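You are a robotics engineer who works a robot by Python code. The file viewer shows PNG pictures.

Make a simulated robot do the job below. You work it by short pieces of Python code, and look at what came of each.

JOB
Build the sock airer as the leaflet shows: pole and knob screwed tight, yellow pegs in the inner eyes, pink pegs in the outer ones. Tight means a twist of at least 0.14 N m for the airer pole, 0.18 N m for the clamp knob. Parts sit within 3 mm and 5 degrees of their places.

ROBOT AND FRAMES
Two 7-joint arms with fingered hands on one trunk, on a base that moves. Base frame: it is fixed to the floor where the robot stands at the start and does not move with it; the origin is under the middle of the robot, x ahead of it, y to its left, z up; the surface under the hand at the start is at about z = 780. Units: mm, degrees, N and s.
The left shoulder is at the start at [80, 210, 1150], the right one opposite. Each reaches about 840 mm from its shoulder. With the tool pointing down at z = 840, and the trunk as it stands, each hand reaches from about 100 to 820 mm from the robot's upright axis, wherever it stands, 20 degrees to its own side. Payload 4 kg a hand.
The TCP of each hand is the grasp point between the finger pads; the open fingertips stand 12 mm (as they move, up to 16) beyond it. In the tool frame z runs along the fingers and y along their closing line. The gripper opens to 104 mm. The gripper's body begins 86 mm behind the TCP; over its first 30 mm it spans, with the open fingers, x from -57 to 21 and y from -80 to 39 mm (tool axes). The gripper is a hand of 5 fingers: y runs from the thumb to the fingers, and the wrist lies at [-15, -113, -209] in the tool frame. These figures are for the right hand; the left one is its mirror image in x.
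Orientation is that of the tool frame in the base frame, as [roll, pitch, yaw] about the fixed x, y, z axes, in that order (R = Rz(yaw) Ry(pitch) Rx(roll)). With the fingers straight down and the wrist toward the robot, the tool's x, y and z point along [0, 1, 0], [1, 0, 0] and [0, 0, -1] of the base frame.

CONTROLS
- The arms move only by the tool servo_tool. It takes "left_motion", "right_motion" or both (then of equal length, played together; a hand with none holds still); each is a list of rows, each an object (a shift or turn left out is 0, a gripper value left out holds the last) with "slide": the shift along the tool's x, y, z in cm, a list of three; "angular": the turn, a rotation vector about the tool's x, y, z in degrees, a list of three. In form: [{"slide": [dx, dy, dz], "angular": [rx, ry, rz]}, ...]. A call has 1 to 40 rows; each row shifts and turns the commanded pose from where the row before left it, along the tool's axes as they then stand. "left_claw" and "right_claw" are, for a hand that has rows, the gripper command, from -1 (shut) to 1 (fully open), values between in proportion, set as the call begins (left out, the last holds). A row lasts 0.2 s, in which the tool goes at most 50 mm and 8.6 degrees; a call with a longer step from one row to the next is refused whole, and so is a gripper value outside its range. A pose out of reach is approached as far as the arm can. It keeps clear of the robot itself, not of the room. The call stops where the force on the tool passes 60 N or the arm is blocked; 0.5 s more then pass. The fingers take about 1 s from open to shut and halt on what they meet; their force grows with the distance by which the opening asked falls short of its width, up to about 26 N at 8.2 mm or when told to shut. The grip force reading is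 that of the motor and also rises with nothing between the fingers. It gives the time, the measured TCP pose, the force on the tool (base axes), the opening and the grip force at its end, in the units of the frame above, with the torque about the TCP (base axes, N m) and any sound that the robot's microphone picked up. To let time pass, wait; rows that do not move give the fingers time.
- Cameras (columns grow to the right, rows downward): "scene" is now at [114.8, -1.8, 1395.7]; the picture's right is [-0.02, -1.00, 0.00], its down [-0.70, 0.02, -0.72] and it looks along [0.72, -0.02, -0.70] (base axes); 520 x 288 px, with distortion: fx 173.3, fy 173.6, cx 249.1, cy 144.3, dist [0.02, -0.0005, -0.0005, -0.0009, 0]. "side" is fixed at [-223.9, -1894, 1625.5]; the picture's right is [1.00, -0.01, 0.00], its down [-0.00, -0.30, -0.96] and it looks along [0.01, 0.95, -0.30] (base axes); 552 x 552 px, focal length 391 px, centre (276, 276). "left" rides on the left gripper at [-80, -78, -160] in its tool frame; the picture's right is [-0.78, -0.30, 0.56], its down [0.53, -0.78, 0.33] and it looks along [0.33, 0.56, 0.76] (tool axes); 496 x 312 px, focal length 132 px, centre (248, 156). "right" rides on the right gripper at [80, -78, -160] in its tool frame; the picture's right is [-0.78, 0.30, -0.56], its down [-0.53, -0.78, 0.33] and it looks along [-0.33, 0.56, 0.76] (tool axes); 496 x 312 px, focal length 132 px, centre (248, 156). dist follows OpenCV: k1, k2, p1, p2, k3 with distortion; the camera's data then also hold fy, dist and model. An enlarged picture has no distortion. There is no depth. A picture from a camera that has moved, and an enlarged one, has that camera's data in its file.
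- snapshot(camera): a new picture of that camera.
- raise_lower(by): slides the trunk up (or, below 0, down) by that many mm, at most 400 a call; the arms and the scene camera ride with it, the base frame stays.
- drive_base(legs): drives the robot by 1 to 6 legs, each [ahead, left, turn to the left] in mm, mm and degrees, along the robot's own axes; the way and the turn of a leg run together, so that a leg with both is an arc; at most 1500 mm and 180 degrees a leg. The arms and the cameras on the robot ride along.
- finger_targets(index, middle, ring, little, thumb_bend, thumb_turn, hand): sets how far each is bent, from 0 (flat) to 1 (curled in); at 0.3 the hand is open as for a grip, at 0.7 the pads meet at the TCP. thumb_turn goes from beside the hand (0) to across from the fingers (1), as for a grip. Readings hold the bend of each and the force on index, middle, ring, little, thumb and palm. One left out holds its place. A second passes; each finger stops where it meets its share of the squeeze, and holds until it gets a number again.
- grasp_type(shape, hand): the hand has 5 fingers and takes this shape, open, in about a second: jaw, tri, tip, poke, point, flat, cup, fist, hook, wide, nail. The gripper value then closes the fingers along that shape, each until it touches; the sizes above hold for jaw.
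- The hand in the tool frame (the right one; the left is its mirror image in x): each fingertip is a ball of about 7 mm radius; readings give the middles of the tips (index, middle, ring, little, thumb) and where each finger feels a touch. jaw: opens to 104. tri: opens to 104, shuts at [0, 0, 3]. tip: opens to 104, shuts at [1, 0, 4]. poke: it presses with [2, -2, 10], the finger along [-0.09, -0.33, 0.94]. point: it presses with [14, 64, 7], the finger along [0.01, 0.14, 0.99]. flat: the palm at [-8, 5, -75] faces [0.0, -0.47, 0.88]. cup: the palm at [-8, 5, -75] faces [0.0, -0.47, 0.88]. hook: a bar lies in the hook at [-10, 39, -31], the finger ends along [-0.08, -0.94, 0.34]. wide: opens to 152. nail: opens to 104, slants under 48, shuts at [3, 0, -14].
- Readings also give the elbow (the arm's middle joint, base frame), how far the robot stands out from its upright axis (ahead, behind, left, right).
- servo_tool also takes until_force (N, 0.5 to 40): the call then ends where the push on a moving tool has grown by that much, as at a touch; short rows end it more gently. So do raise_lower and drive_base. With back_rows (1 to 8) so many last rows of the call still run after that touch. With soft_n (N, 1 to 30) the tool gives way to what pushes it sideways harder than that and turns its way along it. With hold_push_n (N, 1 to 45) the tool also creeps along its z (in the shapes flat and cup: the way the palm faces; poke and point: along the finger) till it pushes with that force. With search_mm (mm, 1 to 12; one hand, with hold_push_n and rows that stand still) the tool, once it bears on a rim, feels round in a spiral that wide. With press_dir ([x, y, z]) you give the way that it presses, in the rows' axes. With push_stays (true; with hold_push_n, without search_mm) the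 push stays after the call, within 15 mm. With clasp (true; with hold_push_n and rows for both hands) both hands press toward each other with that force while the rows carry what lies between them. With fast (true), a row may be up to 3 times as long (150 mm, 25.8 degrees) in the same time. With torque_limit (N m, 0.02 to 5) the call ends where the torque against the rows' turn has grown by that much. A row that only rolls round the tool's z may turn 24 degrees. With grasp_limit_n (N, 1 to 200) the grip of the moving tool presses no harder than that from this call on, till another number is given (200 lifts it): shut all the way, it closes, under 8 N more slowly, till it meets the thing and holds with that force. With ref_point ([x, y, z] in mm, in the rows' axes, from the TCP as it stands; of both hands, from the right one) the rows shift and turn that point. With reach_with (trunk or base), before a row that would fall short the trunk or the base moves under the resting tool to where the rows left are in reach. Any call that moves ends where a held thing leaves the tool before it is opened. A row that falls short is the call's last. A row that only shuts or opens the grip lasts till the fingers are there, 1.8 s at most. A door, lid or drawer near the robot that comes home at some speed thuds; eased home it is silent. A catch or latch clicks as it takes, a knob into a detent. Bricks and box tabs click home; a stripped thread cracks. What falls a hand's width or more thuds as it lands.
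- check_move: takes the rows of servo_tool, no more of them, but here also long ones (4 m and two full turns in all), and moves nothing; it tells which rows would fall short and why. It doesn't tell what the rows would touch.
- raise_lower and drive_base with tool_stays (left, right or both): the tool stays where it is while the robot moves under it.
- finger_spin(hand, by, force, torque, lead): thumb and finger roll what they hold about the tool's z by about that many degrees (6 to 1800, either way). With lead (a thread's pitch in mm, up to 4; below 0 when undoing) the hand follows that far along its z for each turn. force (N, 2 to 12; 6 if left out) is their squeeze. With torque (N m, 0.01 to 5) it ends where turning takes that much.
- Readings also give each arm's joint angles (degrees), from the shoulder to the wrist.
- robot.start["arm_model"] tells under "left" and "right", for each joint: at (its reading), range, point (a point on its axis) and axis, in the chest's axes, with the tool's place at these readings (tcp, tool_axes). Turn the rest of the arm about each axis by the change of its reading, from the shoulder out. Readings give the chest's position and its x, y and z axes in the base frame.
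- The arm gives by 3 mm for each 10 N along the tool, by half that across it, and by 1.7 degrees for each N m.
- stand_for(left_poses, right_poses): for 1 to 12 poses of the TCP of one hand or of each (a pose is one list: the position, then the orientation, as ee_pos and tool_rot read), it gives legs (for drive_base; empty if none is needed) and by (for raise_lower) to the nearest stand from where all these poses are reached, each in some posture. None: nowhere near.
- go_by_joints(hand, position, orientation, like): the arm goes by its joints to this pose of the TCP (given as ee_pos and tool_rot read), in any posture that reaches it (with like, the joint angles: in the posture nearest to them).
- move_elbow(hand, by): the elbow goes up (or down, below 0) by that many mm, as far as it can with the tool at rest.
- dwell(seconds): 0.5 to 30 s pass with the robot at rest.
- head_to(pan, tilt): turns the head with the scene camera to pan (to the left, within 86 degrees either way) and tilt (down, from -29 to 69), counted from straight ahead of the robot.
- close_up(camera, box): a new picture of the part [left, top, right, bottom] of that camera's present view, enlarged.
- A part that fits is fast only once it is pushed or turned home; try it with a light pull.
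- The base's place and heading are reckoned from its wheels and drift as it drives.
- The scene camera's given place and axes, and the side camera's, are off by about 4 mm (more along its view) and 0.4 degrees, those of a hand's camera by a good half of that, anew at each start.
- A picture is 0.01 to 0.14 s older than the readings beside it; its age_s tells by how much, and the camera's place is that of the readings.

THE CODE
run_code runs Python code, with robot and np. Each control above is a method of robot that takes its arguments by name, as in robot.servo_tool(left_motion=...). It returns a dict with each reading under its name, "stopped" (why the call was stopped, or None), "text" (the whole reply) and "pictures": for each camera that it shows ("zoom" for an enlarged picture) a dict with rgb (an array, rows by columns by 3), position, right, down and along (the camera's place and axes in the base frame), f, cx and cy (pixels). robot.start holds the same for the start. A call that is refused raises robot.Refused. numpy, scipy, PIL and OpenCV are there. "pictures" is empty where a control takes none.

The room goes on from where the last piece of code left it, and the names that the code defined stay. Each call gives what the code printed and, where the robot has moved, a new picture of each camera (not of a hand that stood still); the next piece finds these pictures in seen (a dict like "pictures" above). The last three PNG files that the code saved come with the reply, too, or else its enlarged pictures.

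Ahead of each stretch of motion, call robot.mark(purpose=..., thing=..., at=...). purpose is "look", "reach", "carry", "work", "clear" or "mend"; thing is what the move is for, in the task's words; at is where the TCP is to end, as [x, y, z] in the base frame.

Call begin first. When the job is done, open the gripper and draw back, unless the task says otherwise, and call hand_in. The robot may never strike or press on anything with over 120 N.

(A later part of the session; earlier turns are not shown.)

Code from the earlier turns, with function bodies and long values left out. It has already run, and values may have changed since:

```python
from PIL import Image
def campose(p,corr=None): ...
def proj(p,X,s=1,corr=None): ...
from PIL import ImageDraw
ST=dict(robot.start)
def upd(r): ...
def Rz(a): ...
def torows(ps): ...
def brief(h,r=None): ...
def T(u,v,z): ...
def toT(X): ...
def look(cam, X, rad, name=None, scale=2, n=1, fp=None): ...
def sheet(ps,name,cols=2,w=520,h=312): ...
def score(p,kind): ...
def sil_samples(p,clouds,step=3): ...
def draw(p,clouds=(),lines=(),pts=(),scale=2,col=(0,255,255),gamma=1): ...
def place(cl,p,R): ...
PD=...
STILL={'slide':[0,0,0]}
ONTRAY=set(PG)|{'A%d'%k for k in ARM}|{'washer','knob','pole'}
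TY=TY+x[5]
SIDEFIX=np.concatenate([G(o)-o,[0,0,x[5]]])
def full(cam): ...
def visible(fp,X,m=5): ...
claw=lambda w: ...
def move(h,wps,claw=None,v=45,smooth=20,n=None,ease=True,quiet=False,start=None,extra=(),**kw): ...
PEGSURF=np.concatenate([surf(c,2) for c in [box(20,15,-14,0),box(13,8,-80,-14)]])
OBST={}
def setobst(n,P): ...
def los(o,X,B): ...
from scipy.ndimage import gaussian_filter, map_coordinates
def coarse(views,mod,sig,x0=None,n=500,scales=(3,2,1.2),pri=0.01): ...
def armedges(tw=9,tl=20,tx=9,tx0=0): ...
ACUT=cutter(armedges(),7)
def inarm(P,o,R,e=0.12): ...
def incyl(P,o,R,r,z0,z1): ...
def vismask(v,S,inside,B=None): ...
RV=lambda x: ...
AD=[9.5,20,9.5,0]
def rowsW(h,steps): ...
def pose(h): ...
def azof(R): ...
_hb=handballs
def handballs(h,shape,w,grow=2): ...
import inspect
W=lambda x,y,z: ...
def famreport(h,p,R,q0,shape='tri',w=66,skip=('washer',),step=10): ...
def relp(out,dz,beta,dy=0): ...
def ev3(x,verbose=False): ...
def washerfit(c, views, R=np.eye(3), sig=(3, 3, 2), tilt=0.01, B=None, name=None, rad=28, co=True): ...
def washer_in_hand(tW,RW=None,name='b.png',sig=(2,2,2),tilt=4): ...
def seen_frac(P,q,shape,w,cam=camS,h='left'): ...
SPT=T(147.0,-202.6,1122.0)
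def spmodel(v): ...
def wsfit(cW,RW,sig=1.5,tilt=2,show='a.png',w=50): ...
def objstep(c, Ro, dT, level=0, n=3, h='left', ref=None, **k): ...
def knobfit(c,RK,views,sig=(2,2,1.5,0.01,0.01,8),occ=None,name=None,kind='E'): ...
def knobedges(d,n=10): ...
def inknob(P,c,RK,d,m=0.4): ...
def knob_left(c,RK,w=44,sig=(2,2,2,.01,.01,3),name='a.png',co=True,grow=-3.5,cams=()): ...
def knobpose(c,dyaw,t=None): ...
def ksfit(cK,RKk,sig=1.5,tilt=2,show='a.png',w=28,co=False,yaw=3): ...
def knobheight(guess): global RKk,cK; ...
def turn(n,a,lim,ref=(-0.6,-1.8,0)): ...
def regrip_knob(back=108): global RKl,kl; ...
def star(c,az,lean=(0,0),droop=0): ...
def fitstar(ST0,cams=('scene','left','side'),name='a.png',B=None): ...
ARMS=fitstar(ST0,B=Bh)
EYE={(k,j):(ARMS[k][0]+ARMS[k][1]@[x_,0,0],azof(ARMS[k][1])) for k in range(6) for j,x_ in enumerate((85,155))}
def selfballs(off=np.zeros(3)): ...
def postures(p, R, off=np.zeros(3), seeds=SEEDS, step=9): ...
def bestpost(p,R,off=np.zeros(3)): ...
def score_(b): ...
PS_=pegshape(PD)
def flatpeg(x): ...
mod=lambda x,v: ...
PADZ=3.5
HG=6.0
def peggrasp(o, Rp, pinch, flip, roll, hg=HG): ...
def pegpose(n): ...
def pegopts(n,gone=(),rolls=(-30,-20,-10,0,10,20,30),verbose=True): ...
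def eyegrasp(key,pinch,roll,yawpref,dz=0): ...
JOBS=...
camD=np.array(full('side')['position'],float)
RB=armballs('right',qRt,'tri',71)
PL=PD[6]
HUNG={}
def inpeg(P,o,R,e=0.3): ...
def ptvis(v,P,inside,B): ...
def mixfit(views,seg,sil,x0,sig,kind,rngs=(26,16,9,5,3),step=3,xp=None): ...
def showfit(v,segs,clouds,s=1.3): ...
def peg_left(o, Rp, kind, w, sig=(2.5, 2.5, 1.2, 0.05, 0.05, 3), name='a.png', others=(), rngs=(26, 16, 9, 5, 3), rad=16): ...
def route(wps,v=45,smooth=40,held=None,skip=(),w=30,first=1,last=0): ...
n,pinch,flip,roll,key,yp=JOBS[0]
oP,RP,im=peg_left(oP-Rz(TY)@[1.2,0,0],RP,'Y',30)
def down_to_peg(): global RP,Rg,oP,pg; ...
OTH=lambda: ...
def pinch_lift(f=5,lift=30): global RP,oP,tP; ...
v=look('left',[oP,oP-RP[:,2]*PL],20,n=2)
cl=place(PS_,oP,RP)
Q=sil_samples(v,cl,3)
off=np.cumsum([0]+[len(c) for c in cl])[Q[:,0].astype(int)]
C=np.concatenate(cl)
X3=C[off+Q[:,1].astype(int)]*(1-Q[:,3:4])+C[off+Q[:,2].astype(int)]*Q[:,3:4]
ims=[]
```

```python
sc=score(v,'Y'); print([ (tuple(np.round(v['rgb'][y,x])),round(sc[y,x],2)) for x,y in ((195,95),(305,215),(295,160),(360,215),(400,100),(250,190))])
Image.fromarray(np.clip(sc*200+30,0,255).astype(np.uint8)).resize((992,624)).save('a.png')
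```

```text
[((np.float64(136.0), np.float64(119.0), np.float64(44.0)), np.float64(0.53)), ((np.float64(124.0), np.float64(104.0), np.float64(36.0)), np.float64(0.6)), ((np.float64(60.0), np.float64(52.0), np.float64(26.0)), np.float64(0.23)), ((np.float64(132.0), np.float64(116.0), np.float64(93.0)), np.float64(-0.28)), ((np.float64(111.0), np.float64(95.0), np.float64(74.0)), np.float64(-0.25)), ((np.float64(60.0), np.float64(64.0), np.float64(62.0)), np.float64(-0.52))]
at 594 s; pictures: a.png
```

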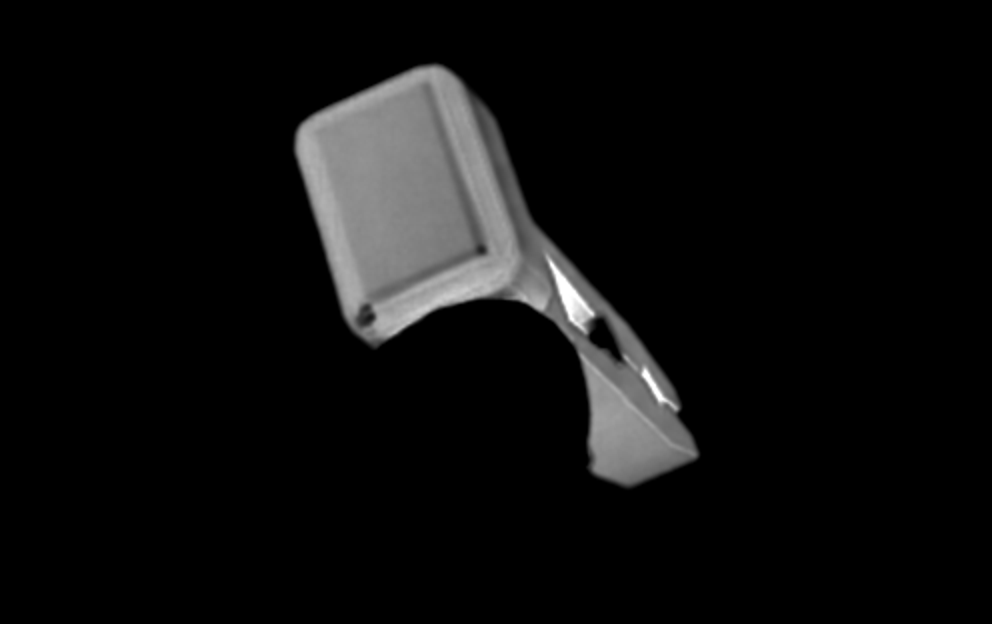

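```python
def score(p,kind):
    key='sc2_'+kind
    if key not in p:
        a=gaussian_filter(np.asarray(p['rgb'],float),(0.7,0.7,0)); R,G,B=a[...,0],a[...,1],a[...,2]
        if kind=='Y': s=np.minimum(np.clip(((G-B)/(G+B+10)-0.16)/0.25,0,1.1),np.clip(((R-G)/(R+G+10)+0.035)/0.06,0,1.1))
        elif kind=='P': s=np.minimum(np.clip(((R-G)/(R+G+10)-0.04)/0.14,0,1.1),np.clip(((B-G)/(B+G+10)+0.09)/0.11,0,1.1))
        elif kind=='G': s=((G-R)/(G+R+10))/0.28
        else: s=a.mean(2)/255
        p[key]=s
    return p[key]
p,R=pose('left'); oP,RP,im=peg_left(p+R@tP[0],R@tP[1],n[0],18,sig=(1.2,1.5,.7,4,4,4),name=None,others=OTH(),rngs=(40,26,16,9,5,3),rad=20); tP=(R.T@(oP-p),R.T@RP)
v1=look('left',T(200,92,830),60); v2=look('scene',T(150,92,830),120)
g=lambda v,k:Image.fromarray(np.clip(score(v,k)*220,0,255).astype(np.uint8)).convert('RGB')
sheet([im,v1,g(v1,'Y'),g(v1,'P'),v2,g(v2,'Y'),g(v2,'P')],'a.png',4,360,230)
```

```text
peg: pad point in tool [-0.38 -0.74  3.41] top [294.92 110.72 893.94] az -24.2 lean [0.51 0.11] {'left': 159} 0.19 [0.39 0.13 0.65 0.2  0.26 1.19]
at 594 s; pictures: a.png
```

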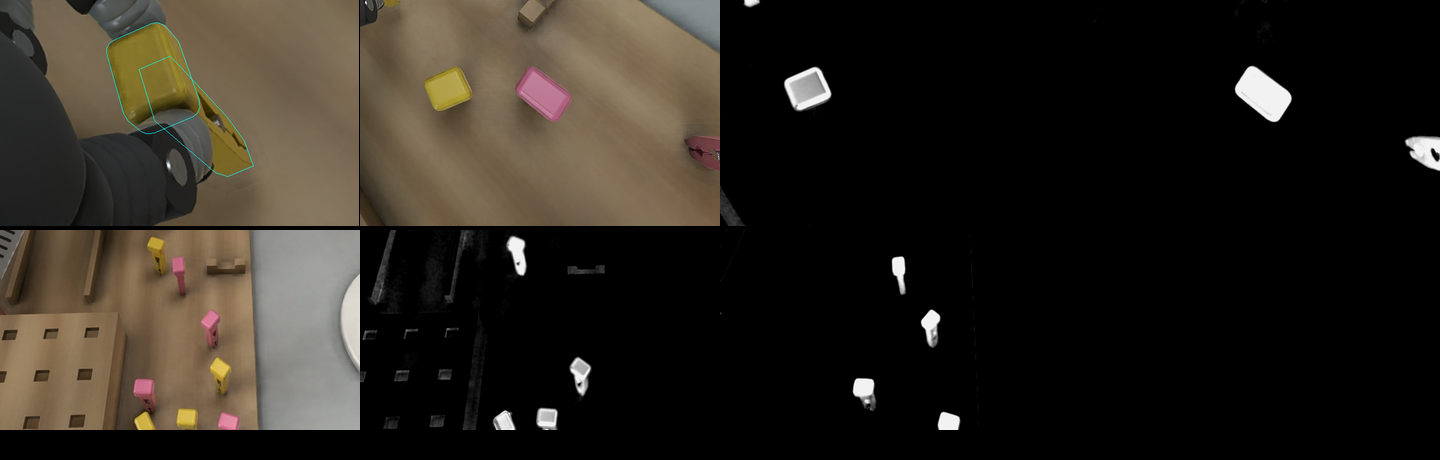

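```python
BL=np.array([-2.5,0.3,0.3])
def hoverpose(key,gap=8,bl=None):
    e_,az=EYE[key]; p,R=pose('left'); c=[Rz(TY+az+a)@tP[1].T for a in (0,180)]; R0_=eyegrasp(key,pinch,roll,yp)[1]; i=int(np.argmax([np.trace(R0_.T@k) for k in c]))
    return e_+(BL if bl is None else bl)+[0,0,gap+PL]-c[i]@tP[0],c[i]
def eyefit(key,o,Rp,cams=('left','scene','side','right'),sig=(2.5,2.5,1.5,2,2,2),name='a.png',rngs=(30,18,10,5,3),seated=False,w=18):
    e_,az=EYE[key]; ao_,aR_=ARMS[key[0]]; x0_=(85,155)[key[1]]; kind='YP'[key[1]]
    B=np.vstack([_hb('left','tip',w,-0.3),handballs('left','tip',w)[-42:]*[1,1,1,1]+[0,0,0,17]]); B[:,:3]-=BL; hung=[h for k,h in HUNG.items() if k!=key]
    fixed=lambda P:np.any([inarm(P,o_,R_) for o_,R_ in ARMS]+[inpeg(P,*h,-1) for h in hung],0)|incyl(P,SPT,np.eye(3),28,-27,-16)|incyl(P,SPT,np.eye(3),16,-17,10)|incyl(P,SPT,np.eye(3),40,-59,-37)|incyl(P,SPT,np.eye(3),8,-330,0)
    A0=ACUT(armedges(*AD)); A0=A0[(np.abs(A0[:,:,0].mean(1)-x0_)<48)&(A0[:,:,2].min(1)>-10.1)]@aR_.T+ao_; vs=[]
    for c in cams:
        fp=full(c); X=np.array([e_+aR_[:,0]*22,e_-aR_[:,0]*22,o-Rp[:,2]*(PL if not seated else 60),o-Rp[:,2]*(25 if not seated else 0)])
        if not visible(fp,X[:3]).all(): continue
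        if c=='side' and (toT(e_)[0]>238 or los(camD,e_+[0,0,5],RB)<0): continue
        v=look(c,X+(BL if c=='left' else 0),14,n=2,fp=fp)
        if c=='side': v['fix']=SIDEFIX
        Bv=B if c!='side' else np.vstack([B,RB])
        if c=='left': Bv=B[:len(B)-42]
        v['A']=A0[vismask(v,A0,lambda P:fixed(P)|inpeg(P,o,Rp,-2.5),Bv)]
        if len(v['A'])<5: continue
        v['vis']=(lambda P,x,v=v,Bv=Bv:ptvis(v,P-sh(x,v),fixed,Bv)); vs.append(v)
    names=[v['cam'] for v in vs]; base={'left':BL,'scene':np.zeros(3),'side':np.array([-0.4,0.9,0.0]),'right':np.zeros(3)}; sgv={'left':[2,2,1.5],'scene':[.5,.5,.5],'side':[.8,.8,.8],'right':[2.5,2.5,2.5]}
    sh=lambda x,v:base[v['cam']]+x[6+3*names.index(v['cam']):9+3*names.index(v['cam'])]
    h=np.array([0,0,-7.]); ps=lambda x:(o+x[:3]+Rp@h-Rp@RV(x[3:6])@h,Rp@RV(x[3:6]))
    seg=lambda x,v:v['A']+sh(x,v); sil=lambda x,v:place(PS_,ps(x)[0]+sh(x,v),ps(x)[1])
    sg=np.array(list(sig)+sum([sgv[c] for c in names],[])); x=np.zeros(len(sg))
    for i,v in enumerate(vs): x[6+3*i:9+3*i]=coarse([v],lambda y:v['A']+base[v['cam']]+y,np.array(sgv[v['cam']])*1.2,n=200,pri=0.015)
    if 'left' in names: x[:3]=-x[6:9]
    x,info=mixfit(vs,seg,sil,x,sg,kind,rngs=rngs); o2,R2=ps(x)
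    z=R2[:,2]; tip=o2-z*PL; Re=Rz(TY+az); dt=Re.T@(tip-e_); at=Re.T@(o2-z*((o2[2]-e_[2])/z[2])-e_); yaw=(azof(R2)-az+90)%180-90
    print('tip-eye (out,left,up)',dt,'top-eye',Re.T@(o2-e_),'axis at eye',at[:2],'lean',np.degrees(Re.T@z)[:2],'yaw %.1f'%yaw); print('  ',info['arm'],info['peg'],info['med'],'sd',info['sd'][:6],'shifts',x[6:])
    if name: sheet([showfit(v,seg(x,v),sil(x,v)) for v in vs],name,2,640,400)
    return o2,R2,(sh(x,vs[0]) if 'left' in names else BL)
def carry(via,gap=8,v=45):
    global oP,RP,BLk
    hp=hoverpose(key,gap); wps=via+[(hp[0]+[0,0,16],hp[1]),hp]
    ok,c=route(wps,held=PEGSURF@tP[1].T+tP[0],w=20,last=2,v=v); assert ok and c>12
    r=move('left',wps,v=v,smooth=40); assert not r['stopped']; print(r['left_fingertips'][0],r['left_fingertips'][4],r.get('heard'))
    p,R=pose('left'); oP,RP,BLk=eyefit(key,p+R@tP[0]-BL,R@tP[1])
p,R=pose('left'); Rh=hoverpose(key)[1]
via=[(p+[0,0,75],R),(T(215,75,1130),Rh),(T(150,10,1212),Rh)]
carry(via)
```

```text
14 rows; every row is in reach | e 0.0 end q [ -17.   77.  -47.  107.   50. -110.   66.] elbow [ 119.  166. 1165.] [(23, 'placed', 'held', 8), (48, 'Y4', 'held', 1), (74, 'P4', 'held', 1), (77, 'rack', 'link', 1), (84, 'shelf', 'wrist', 5)]
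14 rows; err [ 0.99 -2.65  1.46] [0.28 0.34 0.1 ]
left t 597.2 pos [659.3, -207.6, 1180.9] rot [179.8, 14.9, 64.5] F [0.6, 0.1, -0.5] T [-0.01, 0.03, 0.01] open 18.9 grip 5.1 ff [3.8, 0.0, 0.0, 0.0, 3.9, 0.1] q [-7.7, 88.4, -58.9, 107.0, 63.3, -97.7, 74.5] elbow [679.5, 148.9, 1229.7] stopped None
  > left joints allow a turn about the tool's z of: [170.0, -60.0]
[-0.8, 14.7, 4.1] [0.2, -15.7, 1.2] None
tip-eye (out,left,up) [-1.75 -0.67  8.73] top-eye [-2.74 -0.34 88.46] axis at eye [-1.64 -0.71] lean [-0.71  0.24] yaw 1.0
   {'left': 169, 'scene': 168, 'side': 215} {'left': 63, 'scene': 71, 'side': 201} 0.29 sd [0.46 0.3  0.26 0.28 0.32 0.96] shifts [-0.8  -1.12 -0.01  0.14 -0.08  0.09  0.38 -0.1   0.33]
at 597 s; pictures: scene, left, side, a.png
```

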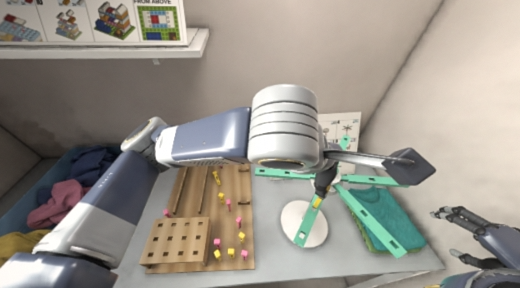

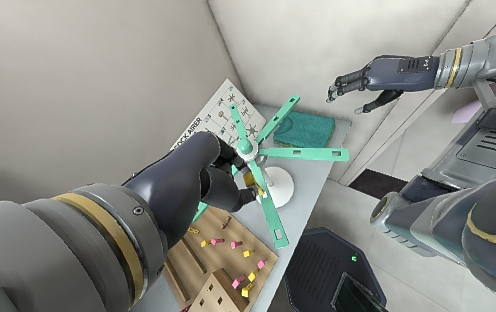

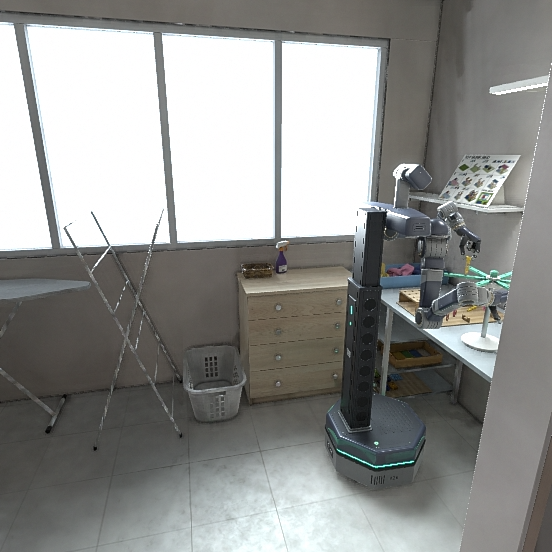

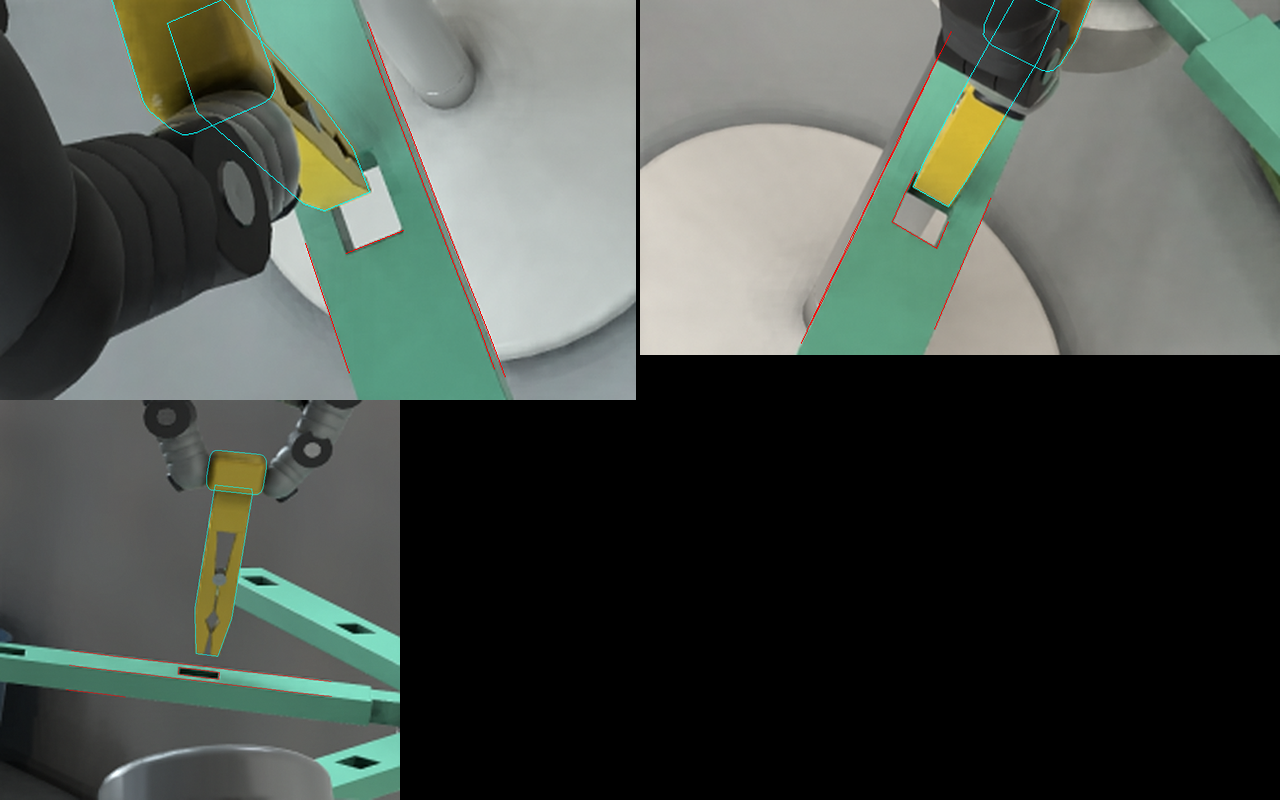

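```python
def insert_peg(depth=None,f=1.8,gain=0.9,fit=True,level=0.8):
    # correct the tip over the eye, then go down; depth None: to the seat
    global oP,RP,BLk
    e_,az=EYE[key]; Re=Rz(TY+az); p,R=pose('left'); z=RP[:,2]; tip=oP-z*PL; d=tip-e_; gap=d[2]
    yaw=(azof(RP)-az+90)%180-90; lean=np.degrees(np.cross(z,[0,0,1.])); rv=(lean*level if np.linalg.norm(lean)>1.2 else 0*lean)+np.array([0,0,-yaw*(abs(yaw)>1.5)])
    Q=RV(rv); tl=tip+BLk; L=gap+(depth if depth else PL-PD[2]+0.5)
    zl=Q@z; endxy=-(zl[:2]/zl[2])*(PL-PD[2]-5)       # shift that keeps the axis in the eye
    st=[]; lat=np.r_[-d[:2]*gain,0]
    if gap>0:
        z1=max(gap-2.5,0.3); st+=[(0.65,lat*0.65+[0,0,-z1*0.4]),(1,lat+[0,0,-z1])]; zs=[gap+0.5,gap+4,gap+8.5]
    else: st+=[(1,lat*0.5+[0,0,-2])]; lat=lat*0.5; zs=[6]
    while zs[-1]<L-9: zs.append(zs[-1]+5)
    zs=[a for a in zs if a<L-1]+[a for a in (L-4,L-2) if a>zs[-1]+1]+[L]
    for a in zs: st.append((1,lat+np.r_[endxy*np.clip((a-max(gap,0)-6)/(PL-PD[2]-6),0,1),-a]))
    ps=[(p,R)]+[(tl+s+RV(rv*a)@(p-tl),RV(rv*a)@R) for a,s in st]
    t=robot.check_move(left_motion=torows(ps))['text']; assert 'every row is in reach' in t,t
    r=upd(robot.servo_tool(left_motion=torows(ps),until_force=f)); p2,R2=pose('left'); print(len(st),'rows; sank %.1f of %.1f'%(p[2]-p2[2],L),'rv',rv,r['stopped'] and r['stopped'][:22],r['left_contact_force'],r['left_finger forces'],r.get('left_touch'),r.get('heard'))
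    Qh=R2@R.T; oP=p2+Qh@(oP+BLk-p)-BLk; RP=Qh@RP
    if fit: oP,RP,BLk=eyefit(key,oP,RP,seated=oP[2]-e_[2]<40)
insert_peg(depth=12)
```

```text
7 rows; sank 21.0 of 20.7 rv [0. 0. 0.] None [0.5, 0.7, -0.3] [4.1, 0.0, 0.0, 0.0, 4.1, 0.0] [[-1.1, 10.3, 4.3], None, None, None, [-1.6, -10.5, 3.4]] None
tip-eye (out,left,up) [ -0.12   0.32 -12.11] top-eye [-1.16  0.37 67.62] axis at eye [-0.28  0.32] lean [-0.75  0.04] yaw 3.4
   {'left': 182, 'scene': 166, 'side': 181} {'left': 48, 'scene': 50, 'side': 172} 0.34 sd [0.5  0.31 0.3  0.3  0.36 1.06] shifts [ 1.18 -0.08  0.16 -0.08 -0.3   0.03  0.21 -0.03  0.3 ]
at 599 s; pictures: scene, left, side, a.png
```

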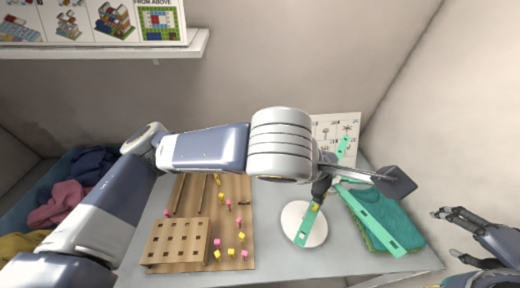

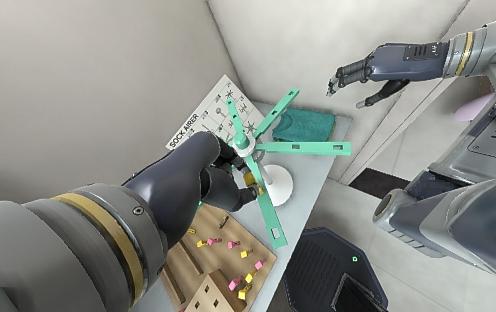

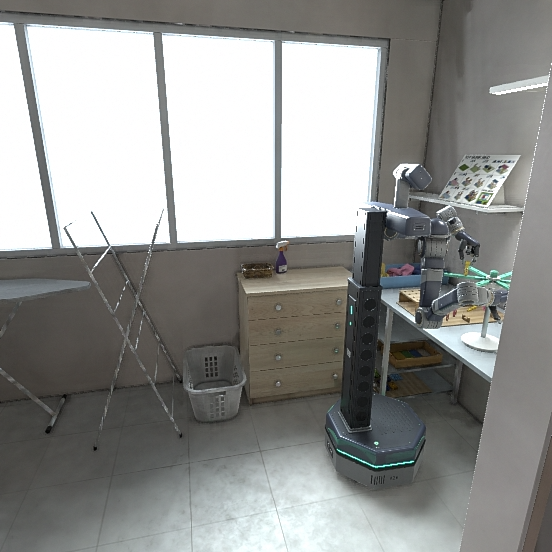

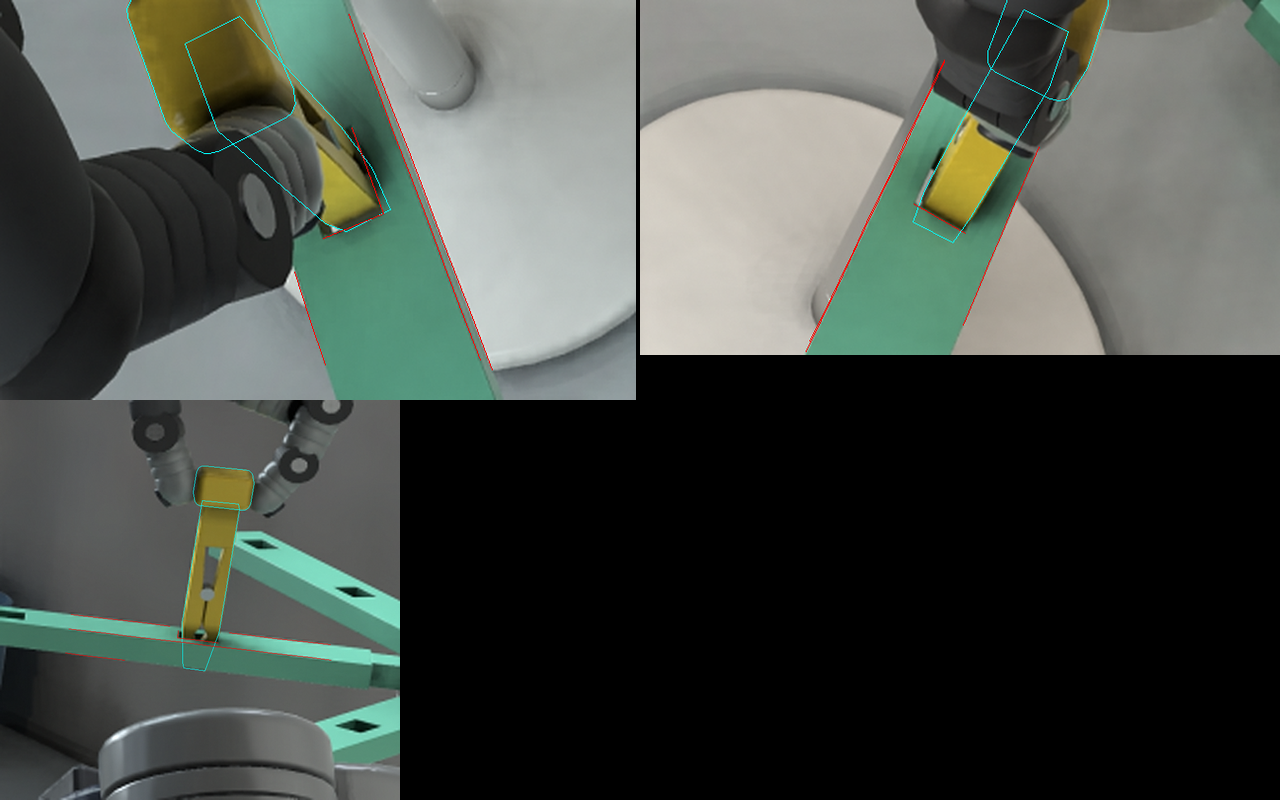

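```python
src=inspect.getsource(eyefit).replace("v=look(c,X+(BL if c=='left' else 0),14,n=2,fp=fp)","v=look(c,np.vstack([X,o])+BL if c=='left' else X,14,n=2,fp=fp)")
exec(src); SRC_eyefit=src
oP,RP,BLk=eyefit(key,oP,RP,name='b.png',rngs=(9,5,3))
insert_peg()
```

```text
tip-eye (out,left,up) [ -0.42   0.28 -12.07] top-eye [-1.44  0.51 67.66] axis at eye [-0.57  0.31] lean [-0.73  0.17] yaw 4.1
   {'left': 151, 'scene': 161, 'side': 165} {'left': 79, 'scene': 50, 'side': 172} 0.34 sd [0.65 0.39 0.3  0.3  0.36 1.  ] shifts [ 1.17  0.08  0.2  -0.14 -0.22 -0.03 -0.03  0.11  0.29]
13 rows; sank 50.3 of 54.4 rv [ 0.   0.  -4.1] stopped in row 13 (lef [0.0, 1.1, 0.3] [4.2, 0.1, 0.0, 0.1, 4.6, 0.0] [[0.1, 10.3, 4.5], None, None, None, [0.1, -11.3, 3.7]] None
tip-eye (out,left,up) [  0.5   -0.34 -62.57] top-eye [-0.52 -0.25 17.15] axis at eye [-0.3  -0.27] lean [-0.73  0.06] yaw -0.3
   {'left': 116, 'scene': 70, 'side': 147} {'left': 57, 'side': 51} 0.34 sd [0.73 0.45 0.35 1.82 1.64 1.73] shifts [ 0.1  -1.13  0.21 -0.05 -0.09 -0.02 -0.04  0.07  0.14]
at 602 s; pictures: scene, left, side, b.png, a.png
```

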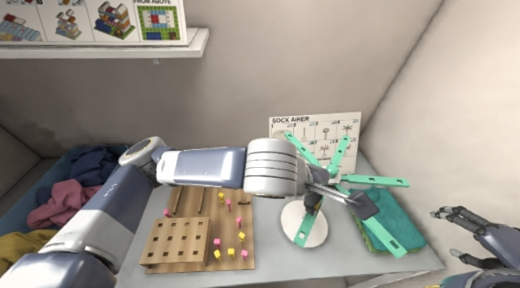

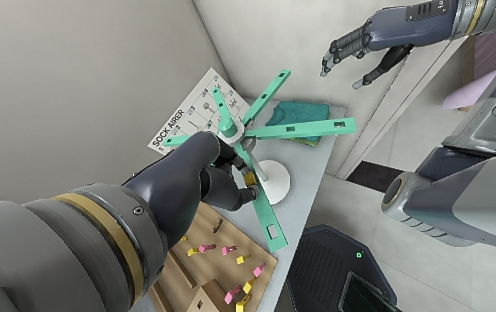

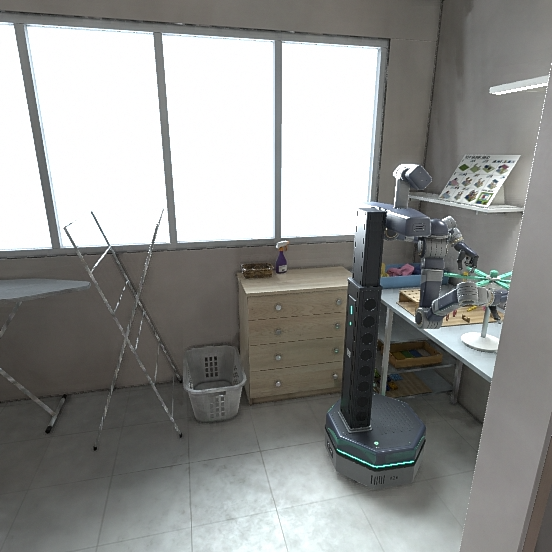

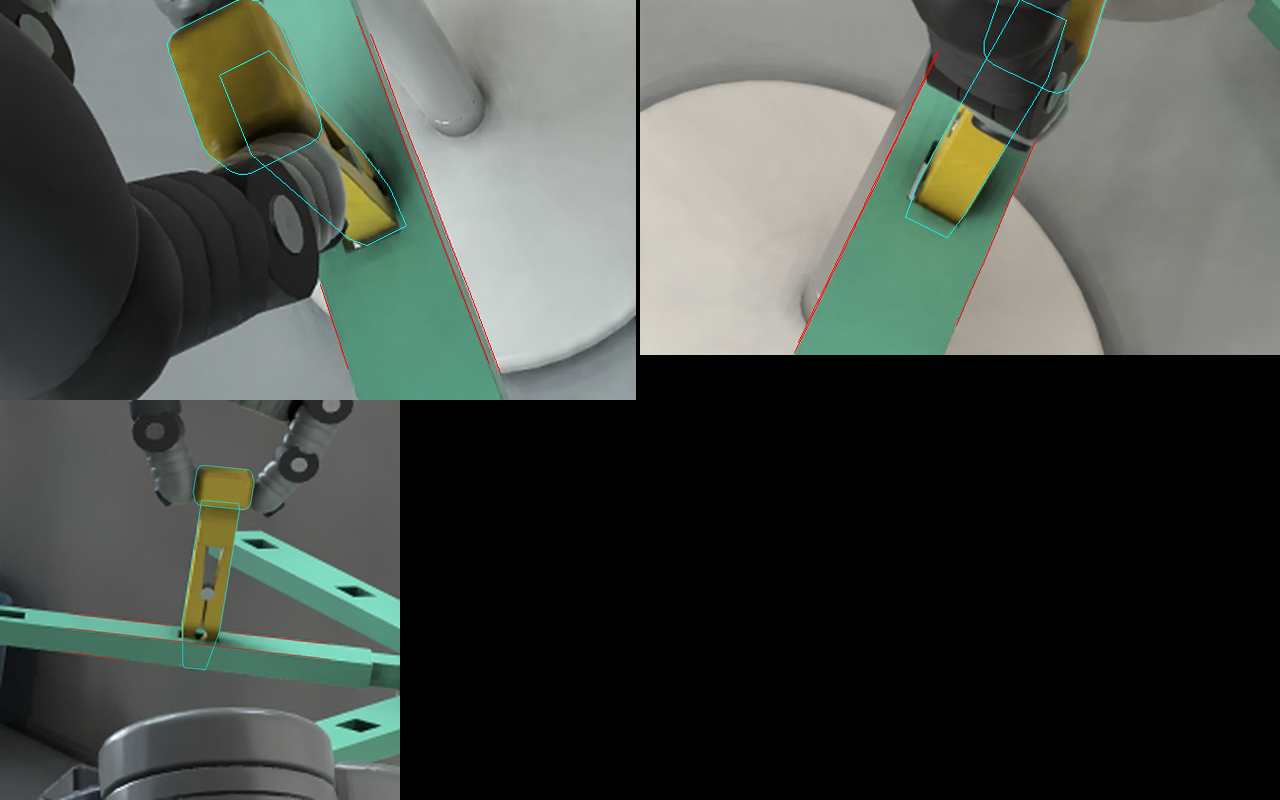

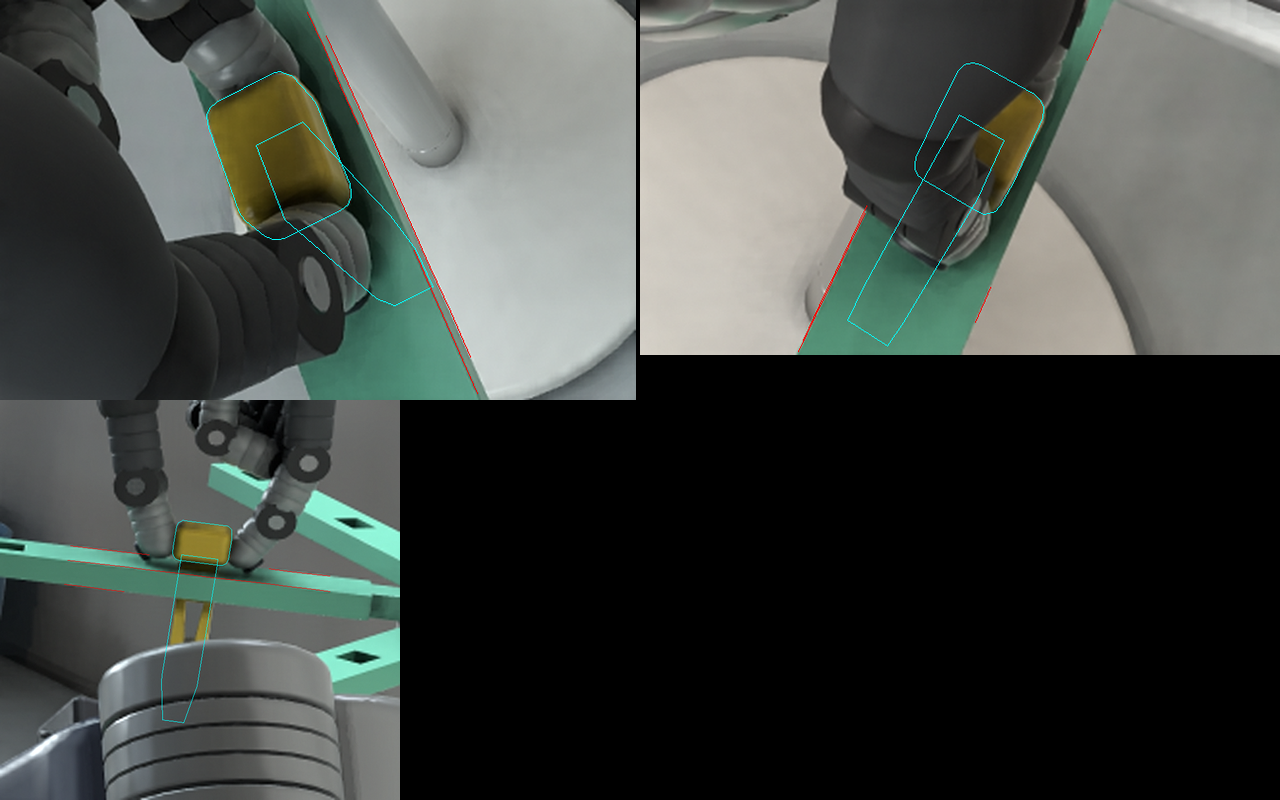

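```python
def release(wo=None):
    global oP,RP,BLk
    robot.mark(purpose='clear',thing=('yellow' if n[0]=='Y' else 'pink')+' peg',at=(pose('left')[0]+[0,0,45]).tolist())
    r=upd(robot.servo_tool(left_motion=[STILL],left_claw=claw(wo or (31 if pinch=='L' else 27)))); print(r['left_opening'],r['left_finger forces'],r.get('heard'))
    e_,az=EYE[key]; oP,RP,BLk=eyefit(key,e_+[0,0,13.8],Rz(TY+azof(RP)),seated=True,sig=(.8,.8,.5,1,1,4),w=r['left_opening'],rngs=(14,9,5,3,3)); HUNG[key]=(oP,RP)
release()
```

```text
32.2 [0.0, 0.0, 0.1, 0.0, 0.4, 0.0] None
tip-eye (out,left,up) [ -0.33  -0.29 -65.86] top-eye [-0.4  -0.34 13.88] axis at eye [-0.39 -0.33] lean [-0.05 -0.03] yaw -3.0
   {'left': 148, 'scene': 70, 'side': 140} {'left': 64, 'side': 62} 0.31 sd [0.52 0.34 0.28 0.98 0.95 2.06] shifts [ 0.41 -1.28  0.25 -0.   -0.01 -0.03  0.25 -0.05  0.27]
at 604 s; pictures: scene, left, side, a.png
```

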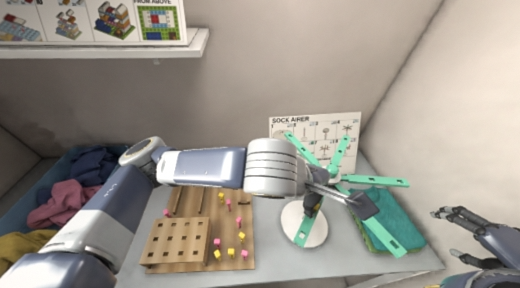

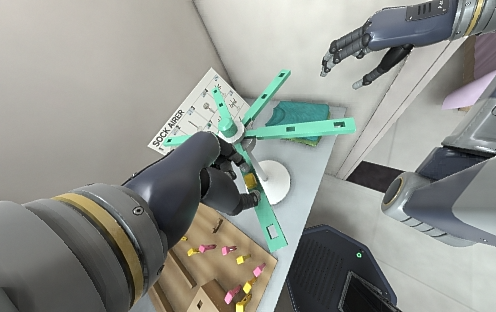

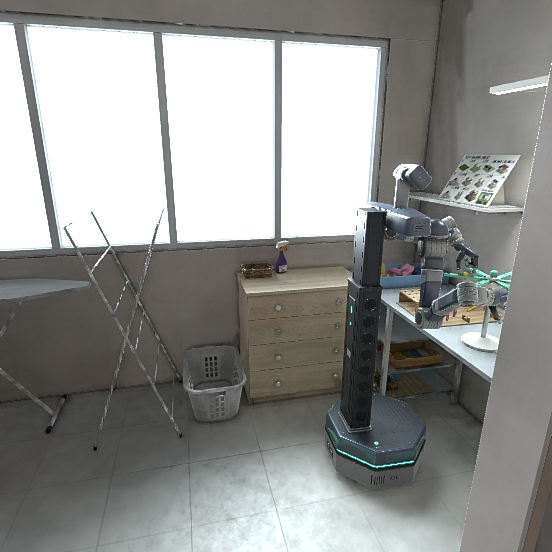

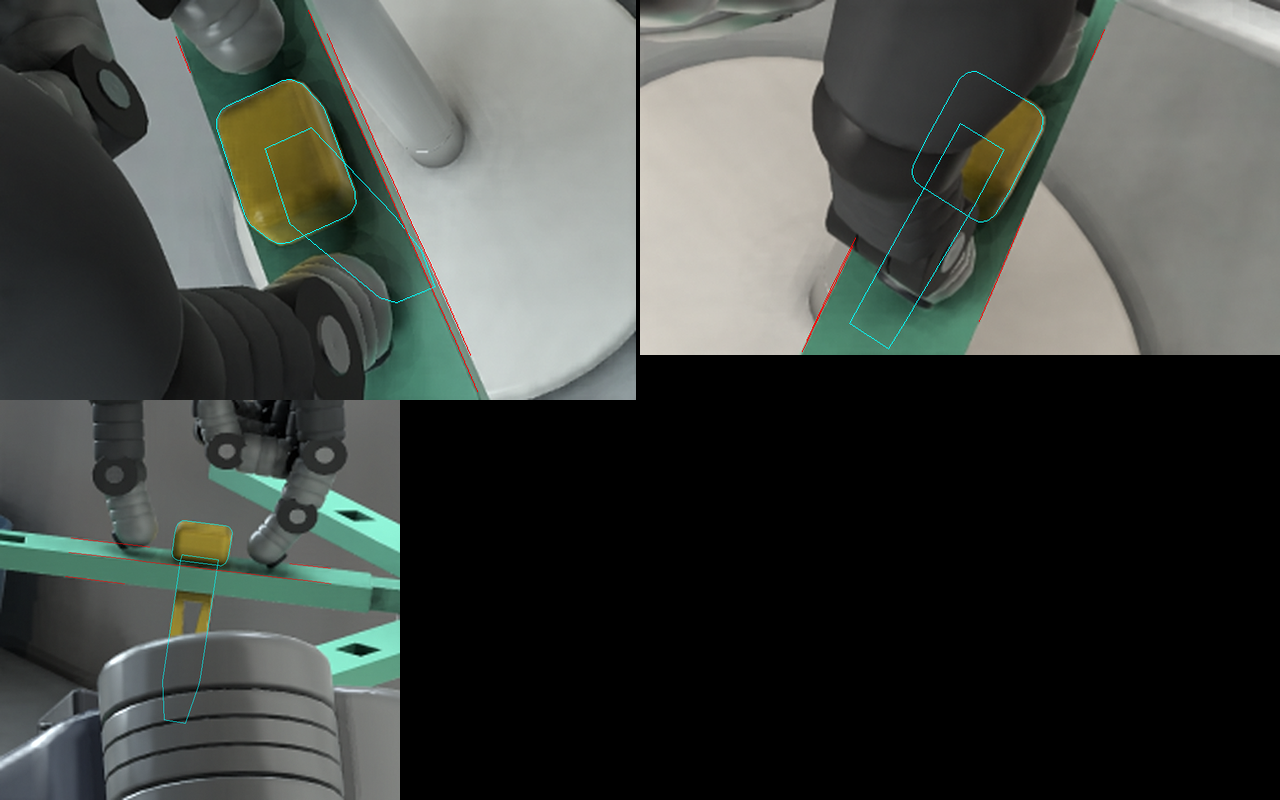

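```python
def headyaw(key,o,Rp,cam='left',w=None,name='b.png',sh0=None,tilt=0.01):
    e_,az=EYE[key]; ao_,aR_=ARMS[key[0]]; x0_=(85,155)[key[1]]; kind='YP'[key[1]]; s0=(BLk if cam=='left' else np.zeros(3)) if sh0 is None else sh0
    v=look(cam,[o+s0,o-Rp[:,2]*14+s0],14,n=4); w=w or ST['left_opening']
    B=_hb('left','tip',w,-0.3) if cam=='left' else handballs('left','tip',w,0); B[:,:3]-=BLk
    A0=ACUT(armedges(*AD)); A0=A0[(np.abs(A0[:,:,0].mean(1)-x0_)<40)&(A0[:,:,2].min(1)>-10.1)&(np.abs(A0[:,:,1]).min(1)>10)]@aR_.T+ao_
    v['A']=A0[vismask(v,A0,lambda P:inarm(P,ao_,aR_)|inpeg(P,o,Rp,-1.5),B)]; v['vis']=lambda P,x:ptvis(v,P-s0,None,B)
    h=np.array([0,0,-7.]); ps=lambda x:(o+x[:3]+Rp@h-Rp@RV(x[3:6])@h,Rp@RV(x[3:6]))
    seg=lambda x,v:(v['A']-e_)@Rz(x[9]).T+e_+s0+x[6:9]; sil=lambda x,v:place(PS_[:1],ps(x)[0]+s0+x[6:9],ps(x)[1])
    x,info=mixfit([v],seg,sil,np.zeros(10),[1.5,1.5,.5,tilt,tilt,20,1.5,1.5,1,.3],kind,rngs=(12,8,5,4),step=2); o2,R2=ps(x)
    yaw=(azof(R2)-az-x[9]+90)%180-90; print(cam,key,'yaw %.1f'%yaw,'top-eye',Rz(TY+az).T@(o2-e_),info['arm'],info['peg'],info['med'],'sd %.2f'%(info['sd'][5]/3))
    im=showfit(v,seg(x,v),sil(x,v),1.6)
    if name: im.save(name)
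    return yaw,im
y_,im=headyaw(key,oP,RP)
```

```text
left (2, 0) yaw -2.3 top-eye [-0.18 -0.24 14.  ] {'left': 133} {'left': 241} 0.34 sd 0.20
at 604 s; pictures: b.png
```

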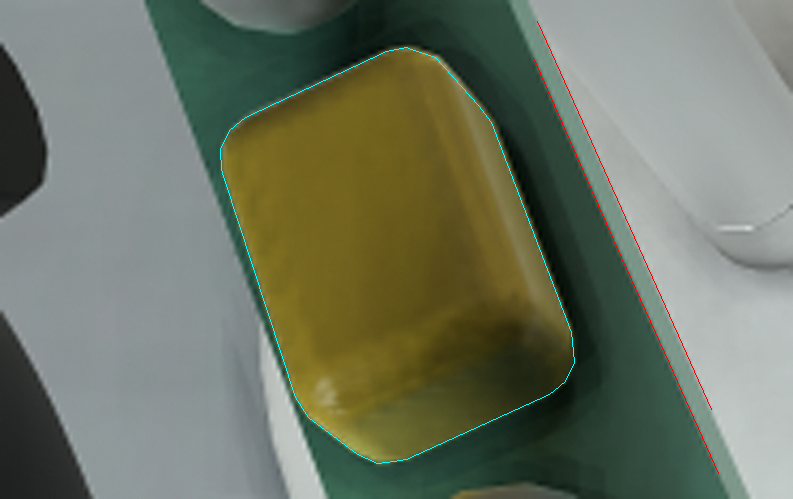

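```python
def hang_obst():
    if HUNG: setobst('hung',np.vstack([toT(o)+PEGSURF@(Rz(-TY)@R).T for o,R in HUNG.values()]))
def goto_peg(job,via,dz=27,bias=(-1.8,0,0),v=45,minc=15):
    global n,pinch,flip,roll,key,yp,oP,RP
    n,pinch,flip,roll,key,yp=job; hang_obst(); w=30 if pinch=='L' else 26
    oP,RP=pegpose(n); oP=oP+Rz(TY)@np.array(bias,float); pg,Rg=peggrasp(oP,RP,pinch,flip,roll); hov=(pg+[0,0,dz],Rg); p,R=pose('left')
    wps=[(p+[0,0,45],R)]+[(a,Rg if b is None else b) for a,b in via]+[(hov[0]+[0,0,45],Rg),hov]
    ok,c=route(wps,w=w,last=1,first=2,v=v); assert ok and c>minc
    robot.mark(purpose='reach',thing=('yellow' if n[0]=='Y' else 'pink')+' peg',at=pg.tolist())
    r=move('left',wps,v=v,smooth=40,claw=claw(w) if abs(ST['left_opening']-w-1)>3 and False else None); assert not r['stopped']; print(r['left_fingertips'][0],r['left_fingertips'][4],r.get('heard'))
    oP,RP,im=peg_left(oP,RP,n[0],ST['left_opening'],others=OTH(),name=None)
    sheet([im,look('scene',oP,45,n=2)],'a.png',2,640,400)
hang_obst()
goto_peg(JOBS[1],[(T(110,-20,1160),None),(T(170,85,1090),None)])
```

```text
13 rows; every row is in reach | e 0.1 end q [ 60.  40. -87. 101.  45. -61.  19.] elbow [ -79.  411. 1019.] [(29, 'Y4', 'indextip', 11), (30, 'placed', 'indextip', 5), (37, 'P4', 'thumbtip', 11), (68, 'hung', 'thumbtip', 2), (72, 'rack', 'thumbtip', 11)]
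13 rows; err [ 0.87 -3.19  0.26] [-0.31 -0.03 -0.25]
left t 607.5 pos [783.4, 75.1, 891.4] rot [179.9, 15.3, 77.7] F [-0.7, 0.2, -0.1] T [-0.03, 0.03, 0.0] open 32.0 grip 0.1 ff [0.0, 0.1, 0.0, 0.0, 0.1, 0.0] q [59.8, 40.3, -87.6, 101.4, 45.0, -60.5, 18.2] elbow [427.9, 307.4, 1018.7] stopped None
  > left joints allow a turn about the tool's z of: [180.0, -150.0]
[-0.6, 23.0, 3.7] [0.3, -23.3, 2.7] None
peg: pad point in tool [ 8.06 -1.91 29.25] top [227.84 119.81 865.95] az 68.7 lean [ 0.   -0.01] {'left': 178} 0.35 [0.36 0.1  0.81 0.05 0.05 1.04]
at 607 s; pictures: scene, left, side, a.png
```

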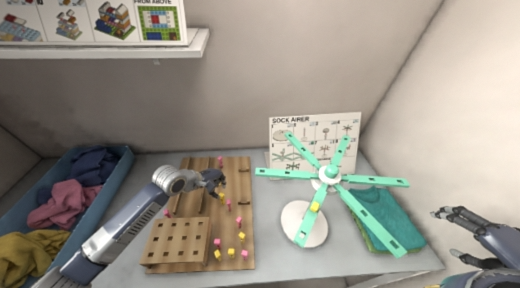

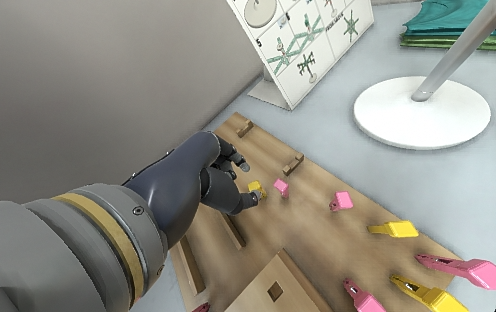

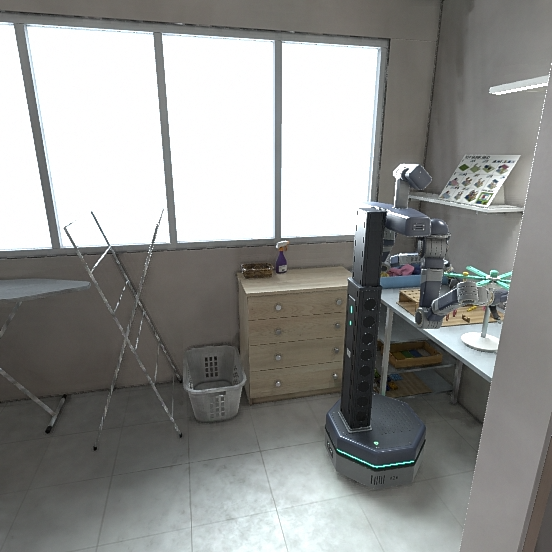

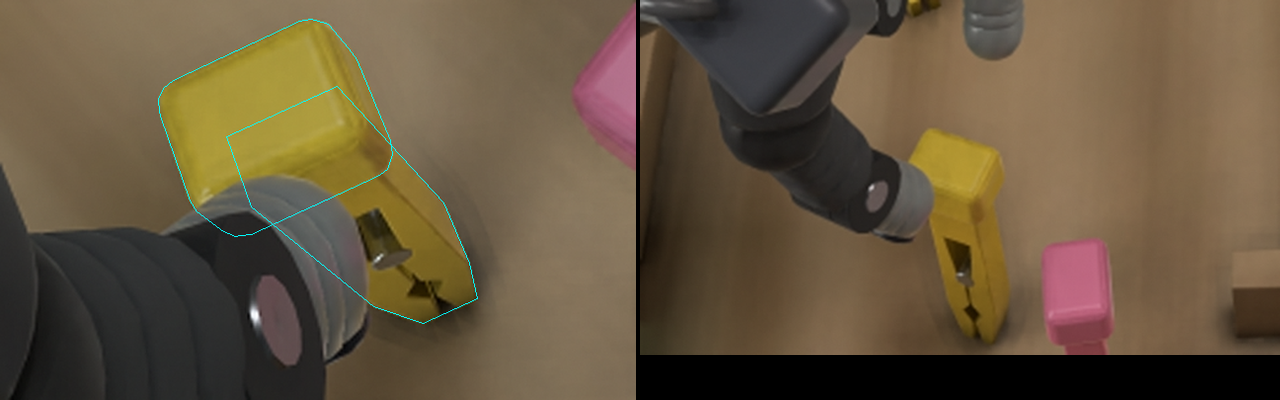

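```python
import inspect
print(n,pinch,flip,roll,key,yp,toT(oP),azof(RP),PL,PD,HG,PADZ,BL)
print(JOBS); print(brief() if False else ST['left_opening'])
oP,RP,im=peg_left(oP,RP,n[0],ST['left_opening'],others=OTH(),name=None)
sheet([im,look('scene',oP,45,n=2)],'a.png',2,640,400)
```

```text
Y4 S 1 -15 (4, 0) -6 [227.84 119.81 865.95] 68.69202972089334 79.73473249547219 [19.73 14.78 13.76  2.74 12.9   8.02 79.73  7.64 15.91] 6.0 3.5 [-2.5  0.3  0.3]
[('Y5', 'L', 0, -15, (2, 0), -36), ('Y4', 'S', 1, -15, (4, 0), -6), ('Y2', 'S', 1, -15, (1, 0), -6), ('Y1', 'S', 1, -20, (3, 0), -66), ('Y3', 'S', 1, -5, (0, 0), -66), ('Y6', 'L', 0, 20, (5, 0), -36), ('P3', 'L', 1, -28, (5, 1), -36), ('P1', 'L', 1, 18, (4, 1), -96), ('P4', 'L', 0, -20, (0, 1), 23), ('P6', 'S', 1, -20, (3, 1), -66), ('P5', 'L', 1, -22, (2, 1), -36), ('P2', 'L', 1, 10, (1, 1), -96)]
32.0
peg: pad point in tool [ 8.03 -1.97 29.13] top [227.78 119.83 866.07] az 68.8 lean [ 0.   -0.02] {'left': 177} 0.4 [0.37 0.1  0.84 0.05 0.05 1.07]
at 607 s; pictures: a.png
```

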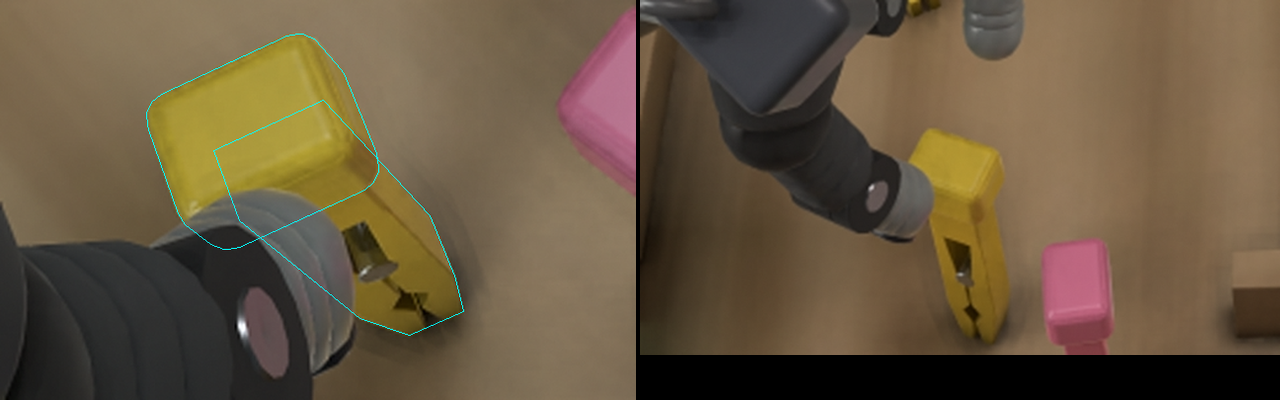

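```python
down_to_peg()
```

```text
[-0.6, 23.0, 3.7] [0.3, -23.3, 2.7] 32.0 None None None
peg: pad point in tool [-1.29 -2.2   4.47] top [226.26 121.41 866.28] az 68.7 lean [ 0.01 -0.03] {'left': 208} 0.37 [0.32 0.1  0.64 0.05 0.05 0.72]
at 609 s; pictures: scene, left, side, a.png
```

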